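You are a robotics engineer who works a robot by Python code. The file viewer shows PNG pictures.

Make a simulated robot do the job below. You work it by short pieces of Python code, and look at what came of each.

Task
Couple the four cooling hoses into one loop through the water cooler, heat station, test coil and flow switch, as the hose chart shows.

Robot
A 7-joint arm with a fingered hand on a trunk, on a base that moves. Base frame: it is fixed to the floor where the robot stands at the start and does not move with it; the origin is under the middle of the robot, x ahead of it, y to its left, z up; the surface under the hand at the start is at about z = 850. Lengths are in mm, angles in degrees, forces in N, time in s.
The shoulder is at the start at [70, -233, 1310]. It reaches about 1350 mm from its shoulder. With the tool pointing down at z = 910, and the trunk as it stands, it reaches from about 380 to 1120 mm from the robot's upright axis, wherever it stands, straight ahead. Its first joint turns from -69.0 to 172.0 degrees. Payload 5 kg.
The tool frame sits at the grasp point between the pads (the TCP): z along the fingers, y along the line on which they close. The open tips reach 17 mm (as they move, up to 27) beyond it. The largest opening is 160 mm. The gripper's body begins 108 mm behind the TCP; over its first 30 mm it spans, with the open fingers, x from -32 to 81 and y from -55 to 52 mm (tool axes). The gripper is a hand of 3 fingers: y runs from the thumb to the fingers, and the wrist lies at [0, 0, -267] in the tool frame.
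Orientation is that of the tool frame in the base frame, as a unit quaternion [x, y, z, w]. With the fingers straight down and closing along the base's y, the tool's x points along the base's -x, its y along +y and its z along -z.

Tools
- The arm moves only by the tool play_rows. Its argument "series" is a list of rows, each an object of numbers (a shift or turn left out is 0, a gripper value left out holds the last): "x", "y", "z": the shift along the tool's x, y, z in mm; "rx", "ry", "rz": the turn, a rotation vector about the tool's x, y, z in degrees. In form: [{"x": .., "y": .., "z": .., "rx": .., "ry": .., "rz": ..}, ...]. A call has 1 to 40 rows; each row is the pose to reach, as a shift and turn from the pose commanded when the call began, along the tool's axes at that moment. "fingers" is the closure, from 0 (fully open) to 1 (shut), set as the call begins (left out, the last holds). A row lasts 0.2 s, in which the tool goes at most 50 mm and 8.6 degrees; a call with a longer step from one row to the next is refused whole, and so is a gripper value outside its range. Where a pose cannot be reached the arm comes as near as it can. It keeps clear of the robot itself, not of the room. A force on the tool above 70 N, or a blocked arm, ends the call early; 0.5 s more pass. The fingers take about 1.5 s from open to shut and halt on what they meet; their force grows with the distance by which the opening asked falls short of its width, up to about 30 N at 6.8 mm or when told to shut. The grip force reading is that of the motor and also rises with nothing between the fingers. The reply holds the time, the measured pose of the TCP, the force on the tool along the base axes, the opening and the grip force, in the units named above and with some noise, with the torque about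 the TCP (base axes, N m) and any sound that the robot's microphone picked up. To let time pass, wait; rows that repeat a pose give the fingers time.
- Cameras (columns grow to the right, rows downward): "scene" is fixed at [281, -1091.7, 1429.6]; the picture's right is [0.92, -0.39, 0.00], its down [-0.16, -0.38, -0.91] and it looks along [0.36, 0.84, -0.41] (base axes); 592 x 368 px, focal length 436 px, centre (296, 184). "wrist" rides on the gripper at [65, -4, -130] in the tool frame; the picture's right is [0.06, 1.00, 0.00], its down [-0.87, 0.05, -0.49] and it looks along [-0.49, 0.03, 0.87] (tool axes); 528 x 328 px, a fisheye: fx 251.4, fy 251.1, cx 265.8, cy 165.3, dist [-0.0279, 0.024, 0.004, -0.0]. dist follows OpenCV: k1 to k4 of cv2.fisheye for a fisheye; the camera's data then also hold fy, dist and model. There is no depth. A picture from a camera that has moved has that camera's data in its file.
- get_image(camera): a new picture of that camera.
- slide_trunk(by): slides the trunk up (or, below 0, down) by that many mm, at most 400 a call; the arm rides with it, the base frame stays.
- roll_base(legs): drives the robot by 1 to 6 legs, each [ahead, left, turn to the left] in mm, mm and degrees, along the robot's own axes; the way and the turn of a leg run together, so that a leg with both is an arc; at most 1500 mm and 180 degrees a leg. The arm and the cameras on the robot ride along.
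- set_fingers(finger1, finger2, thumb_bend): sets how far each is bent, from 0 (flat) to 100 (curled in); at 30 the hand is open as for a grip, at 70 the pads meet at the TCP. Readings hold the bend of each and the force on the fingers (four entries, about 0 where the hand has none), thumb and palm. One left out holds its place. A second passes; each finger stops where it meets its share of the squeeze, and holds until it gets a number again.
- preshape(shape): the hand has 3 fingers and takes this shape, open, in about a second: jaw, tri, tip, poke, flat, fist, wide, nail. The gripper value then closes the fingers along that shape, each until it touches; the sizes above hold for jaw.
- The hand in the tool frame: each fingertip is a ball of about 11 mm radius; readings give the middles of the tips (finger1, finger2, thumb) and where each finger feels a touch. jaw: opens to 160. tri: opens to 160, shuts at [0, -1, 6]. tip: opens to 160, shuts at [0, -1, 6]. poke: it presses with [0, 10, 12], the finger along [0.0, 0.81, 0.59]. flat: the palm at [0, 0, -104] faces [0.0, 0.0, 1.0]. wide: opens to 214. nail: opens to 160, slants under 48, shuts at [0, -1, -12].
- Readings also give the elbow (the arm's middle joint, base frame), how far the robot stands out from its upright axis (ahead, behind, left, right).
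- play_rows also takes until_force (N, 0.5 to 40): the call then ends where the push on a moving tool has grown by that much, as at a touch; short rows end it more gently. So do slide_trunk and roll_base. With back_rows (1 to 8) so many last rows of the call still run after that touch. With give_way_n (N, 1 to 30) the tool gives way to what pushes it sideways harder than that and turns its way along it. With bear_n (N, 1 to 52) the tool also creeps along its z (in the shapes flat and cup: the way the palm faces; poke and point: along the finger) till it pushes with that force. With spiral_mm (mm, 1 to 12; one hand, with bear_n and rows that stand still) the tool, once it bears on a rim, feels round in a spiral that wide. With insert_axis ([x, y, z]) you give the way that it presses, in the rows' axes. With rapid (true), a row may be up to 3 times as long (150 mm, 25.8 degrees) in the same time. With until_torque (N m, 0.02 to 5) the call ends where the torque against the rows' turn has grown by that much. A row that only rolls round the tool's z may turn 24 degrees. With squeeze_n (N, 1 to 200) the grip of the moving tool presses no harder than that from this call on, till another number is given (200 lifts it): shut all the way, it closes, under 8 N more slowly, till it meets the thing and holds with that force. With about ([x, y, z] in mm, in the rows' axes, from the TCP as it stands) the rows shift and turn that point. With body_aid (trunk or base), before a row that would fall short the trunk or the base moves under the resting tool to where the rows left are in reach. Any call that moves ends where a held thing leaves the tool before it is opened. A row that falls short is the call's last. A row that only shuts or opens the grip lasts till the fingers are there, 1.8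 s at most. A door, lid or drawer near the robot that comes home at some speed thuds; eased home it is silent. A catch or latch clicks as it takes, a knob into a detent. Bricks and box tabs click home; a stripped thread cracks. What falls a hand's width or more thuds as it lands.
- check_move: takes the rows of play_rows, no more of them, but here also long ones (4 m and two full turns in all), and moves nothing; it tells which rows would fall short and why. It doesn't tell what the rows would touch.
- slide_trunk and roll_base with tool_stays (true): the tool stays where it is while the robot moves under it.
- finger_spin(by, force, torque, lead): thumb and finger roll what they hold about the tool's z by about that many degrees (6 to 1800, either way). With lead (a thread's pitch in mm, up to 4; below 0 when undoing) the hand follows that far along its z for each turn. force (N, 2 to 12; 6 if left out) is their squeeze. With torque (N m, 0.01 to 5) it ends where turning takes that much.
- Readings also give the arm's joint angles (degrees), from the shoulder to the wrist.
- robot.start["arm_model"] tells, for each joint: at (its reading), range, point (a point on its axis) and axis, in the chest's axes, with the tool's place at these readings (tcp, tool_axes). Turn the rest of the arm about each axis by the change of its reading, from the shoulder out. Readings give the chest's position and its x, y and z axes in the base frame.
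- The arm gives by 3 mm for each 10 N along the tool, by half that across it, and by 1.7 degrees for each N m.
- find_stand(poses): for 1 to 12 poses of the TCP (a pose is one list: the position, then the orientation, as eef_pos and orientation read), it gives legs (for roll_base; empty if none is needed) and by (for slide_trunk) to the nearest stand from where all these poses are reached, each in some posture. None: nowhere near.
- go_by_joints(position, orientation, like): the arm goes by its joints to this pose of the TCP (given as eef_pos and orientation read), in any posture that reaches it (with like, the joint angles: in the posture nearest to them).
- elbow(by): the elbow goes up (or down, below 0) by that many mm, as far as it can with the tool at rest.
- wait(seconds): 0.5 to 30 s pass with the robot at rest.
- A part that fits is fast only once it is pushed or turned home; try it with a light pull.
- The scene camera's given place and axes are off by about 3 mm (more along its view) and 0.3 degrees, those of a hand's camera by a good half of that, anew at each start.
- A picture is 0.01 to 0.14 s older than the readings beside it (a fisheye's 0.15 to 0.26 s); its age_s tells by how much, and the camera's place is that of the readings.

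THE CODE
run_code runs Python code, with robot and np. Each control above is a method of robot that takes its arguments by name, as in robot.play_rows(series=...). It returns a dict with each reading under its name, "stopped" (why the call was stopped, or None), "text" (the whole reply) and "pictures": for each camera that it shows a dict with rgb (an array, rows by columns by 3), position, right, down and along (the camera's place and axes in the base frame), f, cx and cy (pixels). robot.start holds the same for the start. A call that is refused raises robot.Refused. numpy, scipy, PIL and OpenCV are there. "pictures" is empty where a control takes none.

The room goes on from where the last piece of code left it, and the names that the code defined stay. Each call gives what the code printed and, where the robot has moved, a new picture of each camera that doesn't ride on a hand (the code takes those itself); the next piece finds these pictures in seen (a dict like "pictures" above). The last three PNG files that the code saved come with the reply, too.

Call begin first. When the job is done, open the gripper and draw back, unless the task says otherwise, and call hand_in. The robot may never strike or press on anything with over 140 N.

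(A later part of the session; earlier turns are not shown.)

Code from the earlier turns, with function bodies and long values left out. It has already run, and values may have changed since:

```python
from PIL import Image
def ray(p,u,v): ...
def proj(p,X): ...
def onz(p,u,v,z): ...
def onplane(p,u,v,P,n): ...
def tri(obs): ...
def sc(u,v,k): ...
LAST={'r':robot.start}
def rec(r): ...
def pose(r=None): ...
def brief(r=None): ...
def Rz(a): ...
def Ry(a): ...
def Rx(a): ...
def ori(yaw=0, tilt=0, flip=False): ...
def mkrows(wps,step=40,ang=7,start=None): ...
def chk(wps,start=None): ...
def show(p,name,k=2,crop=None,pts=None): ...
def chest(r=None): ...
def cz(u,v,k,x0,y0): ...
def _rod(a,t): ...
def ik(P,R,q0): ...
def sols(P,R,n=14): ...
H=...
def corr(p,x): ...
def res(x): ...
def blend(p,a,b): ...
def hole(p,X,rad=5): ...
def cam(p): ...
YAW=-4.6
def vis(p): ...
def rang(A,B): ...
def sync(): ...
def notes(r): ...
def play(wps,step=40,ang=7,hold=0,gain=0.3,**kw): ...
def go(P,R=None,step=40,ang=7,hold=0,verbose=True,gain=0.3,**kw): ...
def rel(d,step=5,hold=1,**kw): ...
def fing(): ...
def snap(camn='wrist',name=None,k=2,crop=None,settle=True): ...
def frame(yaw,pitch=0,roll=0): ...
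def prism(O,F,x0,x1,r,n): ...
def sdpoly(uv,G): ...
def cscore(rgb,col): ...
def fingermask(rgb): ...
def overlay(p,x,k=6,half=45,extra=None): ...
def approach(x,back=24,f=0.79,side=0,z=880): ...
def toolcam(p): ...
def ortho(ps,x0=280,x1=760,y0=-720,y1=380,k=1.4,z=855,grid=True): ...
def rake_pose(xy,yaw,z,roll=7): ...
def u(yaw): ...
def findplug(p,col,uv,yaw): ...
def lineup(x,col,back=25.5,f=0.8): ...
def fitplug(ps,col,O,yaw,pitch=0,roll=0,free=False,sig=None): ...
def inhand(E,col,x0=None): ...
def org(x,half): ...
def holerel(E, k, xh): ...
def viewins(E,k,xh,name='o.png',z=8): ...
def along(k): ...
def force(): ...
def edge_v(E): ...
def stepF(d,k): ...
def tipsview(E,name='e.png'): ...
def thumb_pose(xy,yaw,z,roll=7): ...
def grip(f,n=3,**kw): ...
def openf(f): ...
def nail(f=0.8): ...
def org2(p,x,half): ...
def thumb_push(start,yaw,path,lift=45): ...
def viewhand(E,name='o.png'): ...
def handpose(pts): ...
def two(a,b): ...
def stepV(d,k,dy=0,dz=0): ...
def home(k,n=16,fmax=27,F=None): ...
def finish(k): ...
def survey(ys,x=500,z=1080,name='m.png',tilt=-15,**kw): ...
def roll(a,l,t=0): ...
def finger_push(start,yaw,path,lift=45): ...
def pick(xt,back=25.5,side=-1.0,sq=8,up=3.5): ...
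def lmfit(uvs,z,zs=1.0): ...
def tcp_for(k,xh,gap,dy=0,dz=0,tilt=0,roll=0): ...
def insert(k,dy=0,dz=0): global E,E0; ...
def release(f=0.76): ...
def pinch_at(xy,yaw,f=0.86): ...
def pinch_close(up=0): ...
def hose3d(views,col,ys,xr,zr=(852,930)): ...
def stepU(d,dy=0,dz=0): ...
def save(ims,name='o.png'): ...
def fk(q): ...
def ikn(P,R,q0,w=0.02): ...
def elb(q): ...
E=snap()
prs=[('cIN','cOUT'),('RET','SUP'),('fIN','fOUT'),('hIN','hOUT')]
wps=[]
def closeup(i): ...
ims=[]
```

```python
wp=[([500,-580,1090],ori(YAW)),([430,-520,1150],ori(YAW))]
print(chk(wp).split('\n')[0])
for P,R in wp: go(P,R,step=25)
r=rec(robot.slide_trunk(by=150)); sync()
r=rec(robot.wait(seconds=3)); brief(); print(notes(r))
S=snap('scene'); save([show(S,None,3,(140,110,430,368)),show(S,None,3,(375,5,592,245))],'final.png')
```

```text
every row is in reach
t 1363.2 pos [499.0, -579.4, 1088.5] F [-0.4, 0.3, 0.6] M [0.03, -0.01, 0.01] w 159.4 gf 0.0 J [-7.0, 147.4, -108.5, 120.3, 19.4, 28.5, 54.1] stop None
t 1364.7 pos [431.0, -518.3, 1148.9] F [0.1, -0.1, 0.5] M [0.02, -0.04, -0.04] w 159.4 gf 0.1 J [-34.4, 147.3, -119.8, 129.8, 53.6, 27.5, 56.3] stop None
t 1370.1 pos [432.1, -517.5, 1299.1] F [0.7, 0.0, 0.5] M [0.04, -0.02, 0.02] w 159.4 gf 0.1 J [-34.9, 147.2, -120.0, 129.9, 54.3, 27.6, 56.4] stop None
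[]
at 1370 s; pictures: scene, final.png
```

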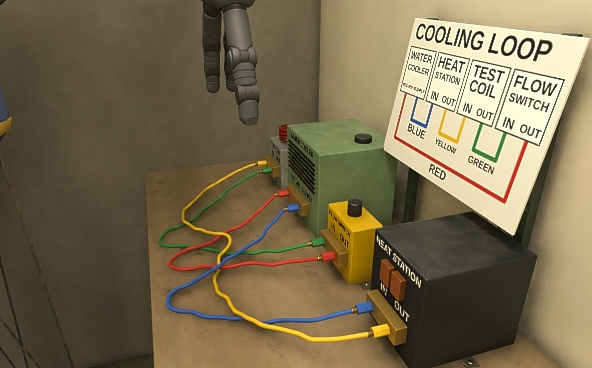

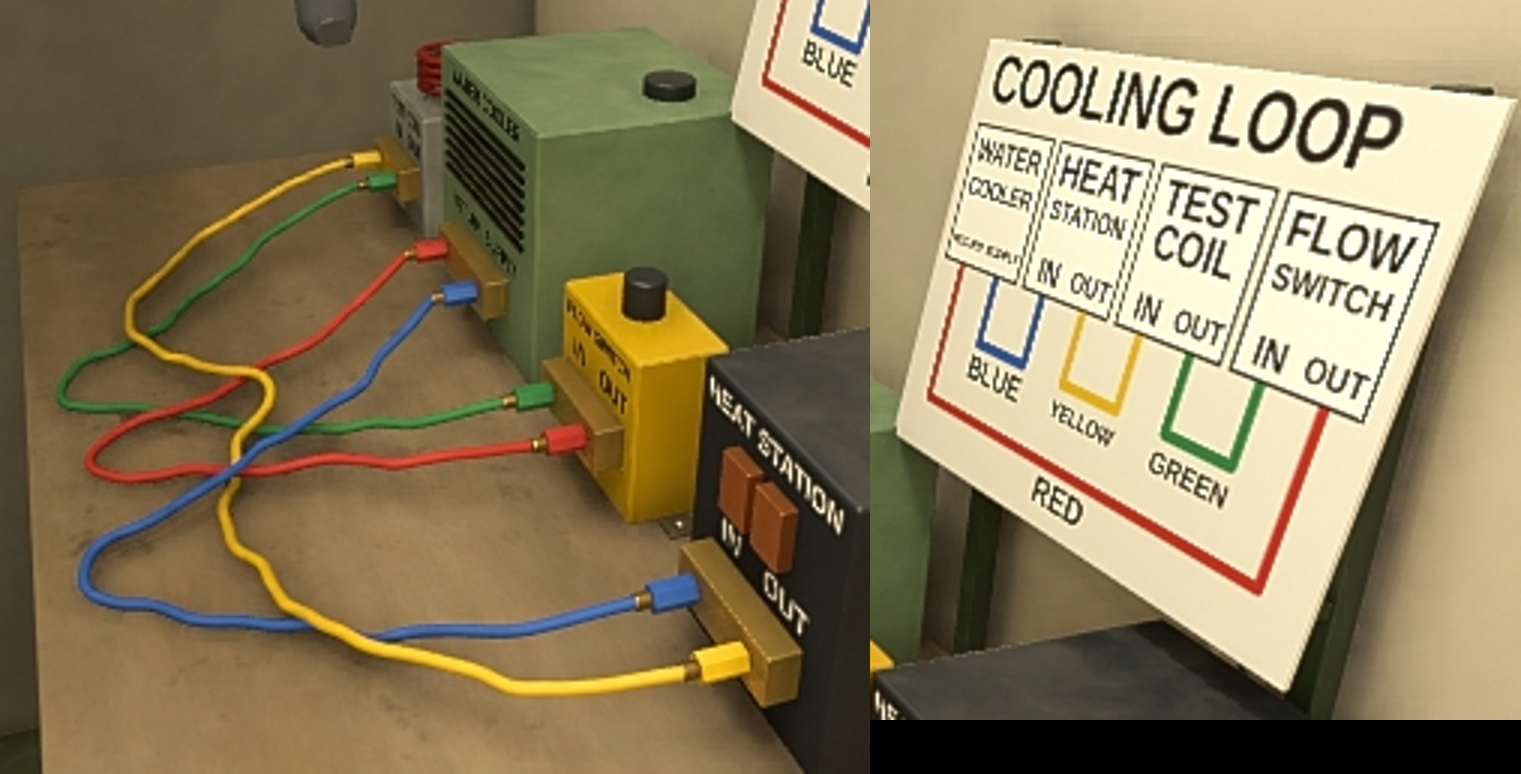

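Request:
hand_in()

```text
Handed in.
```

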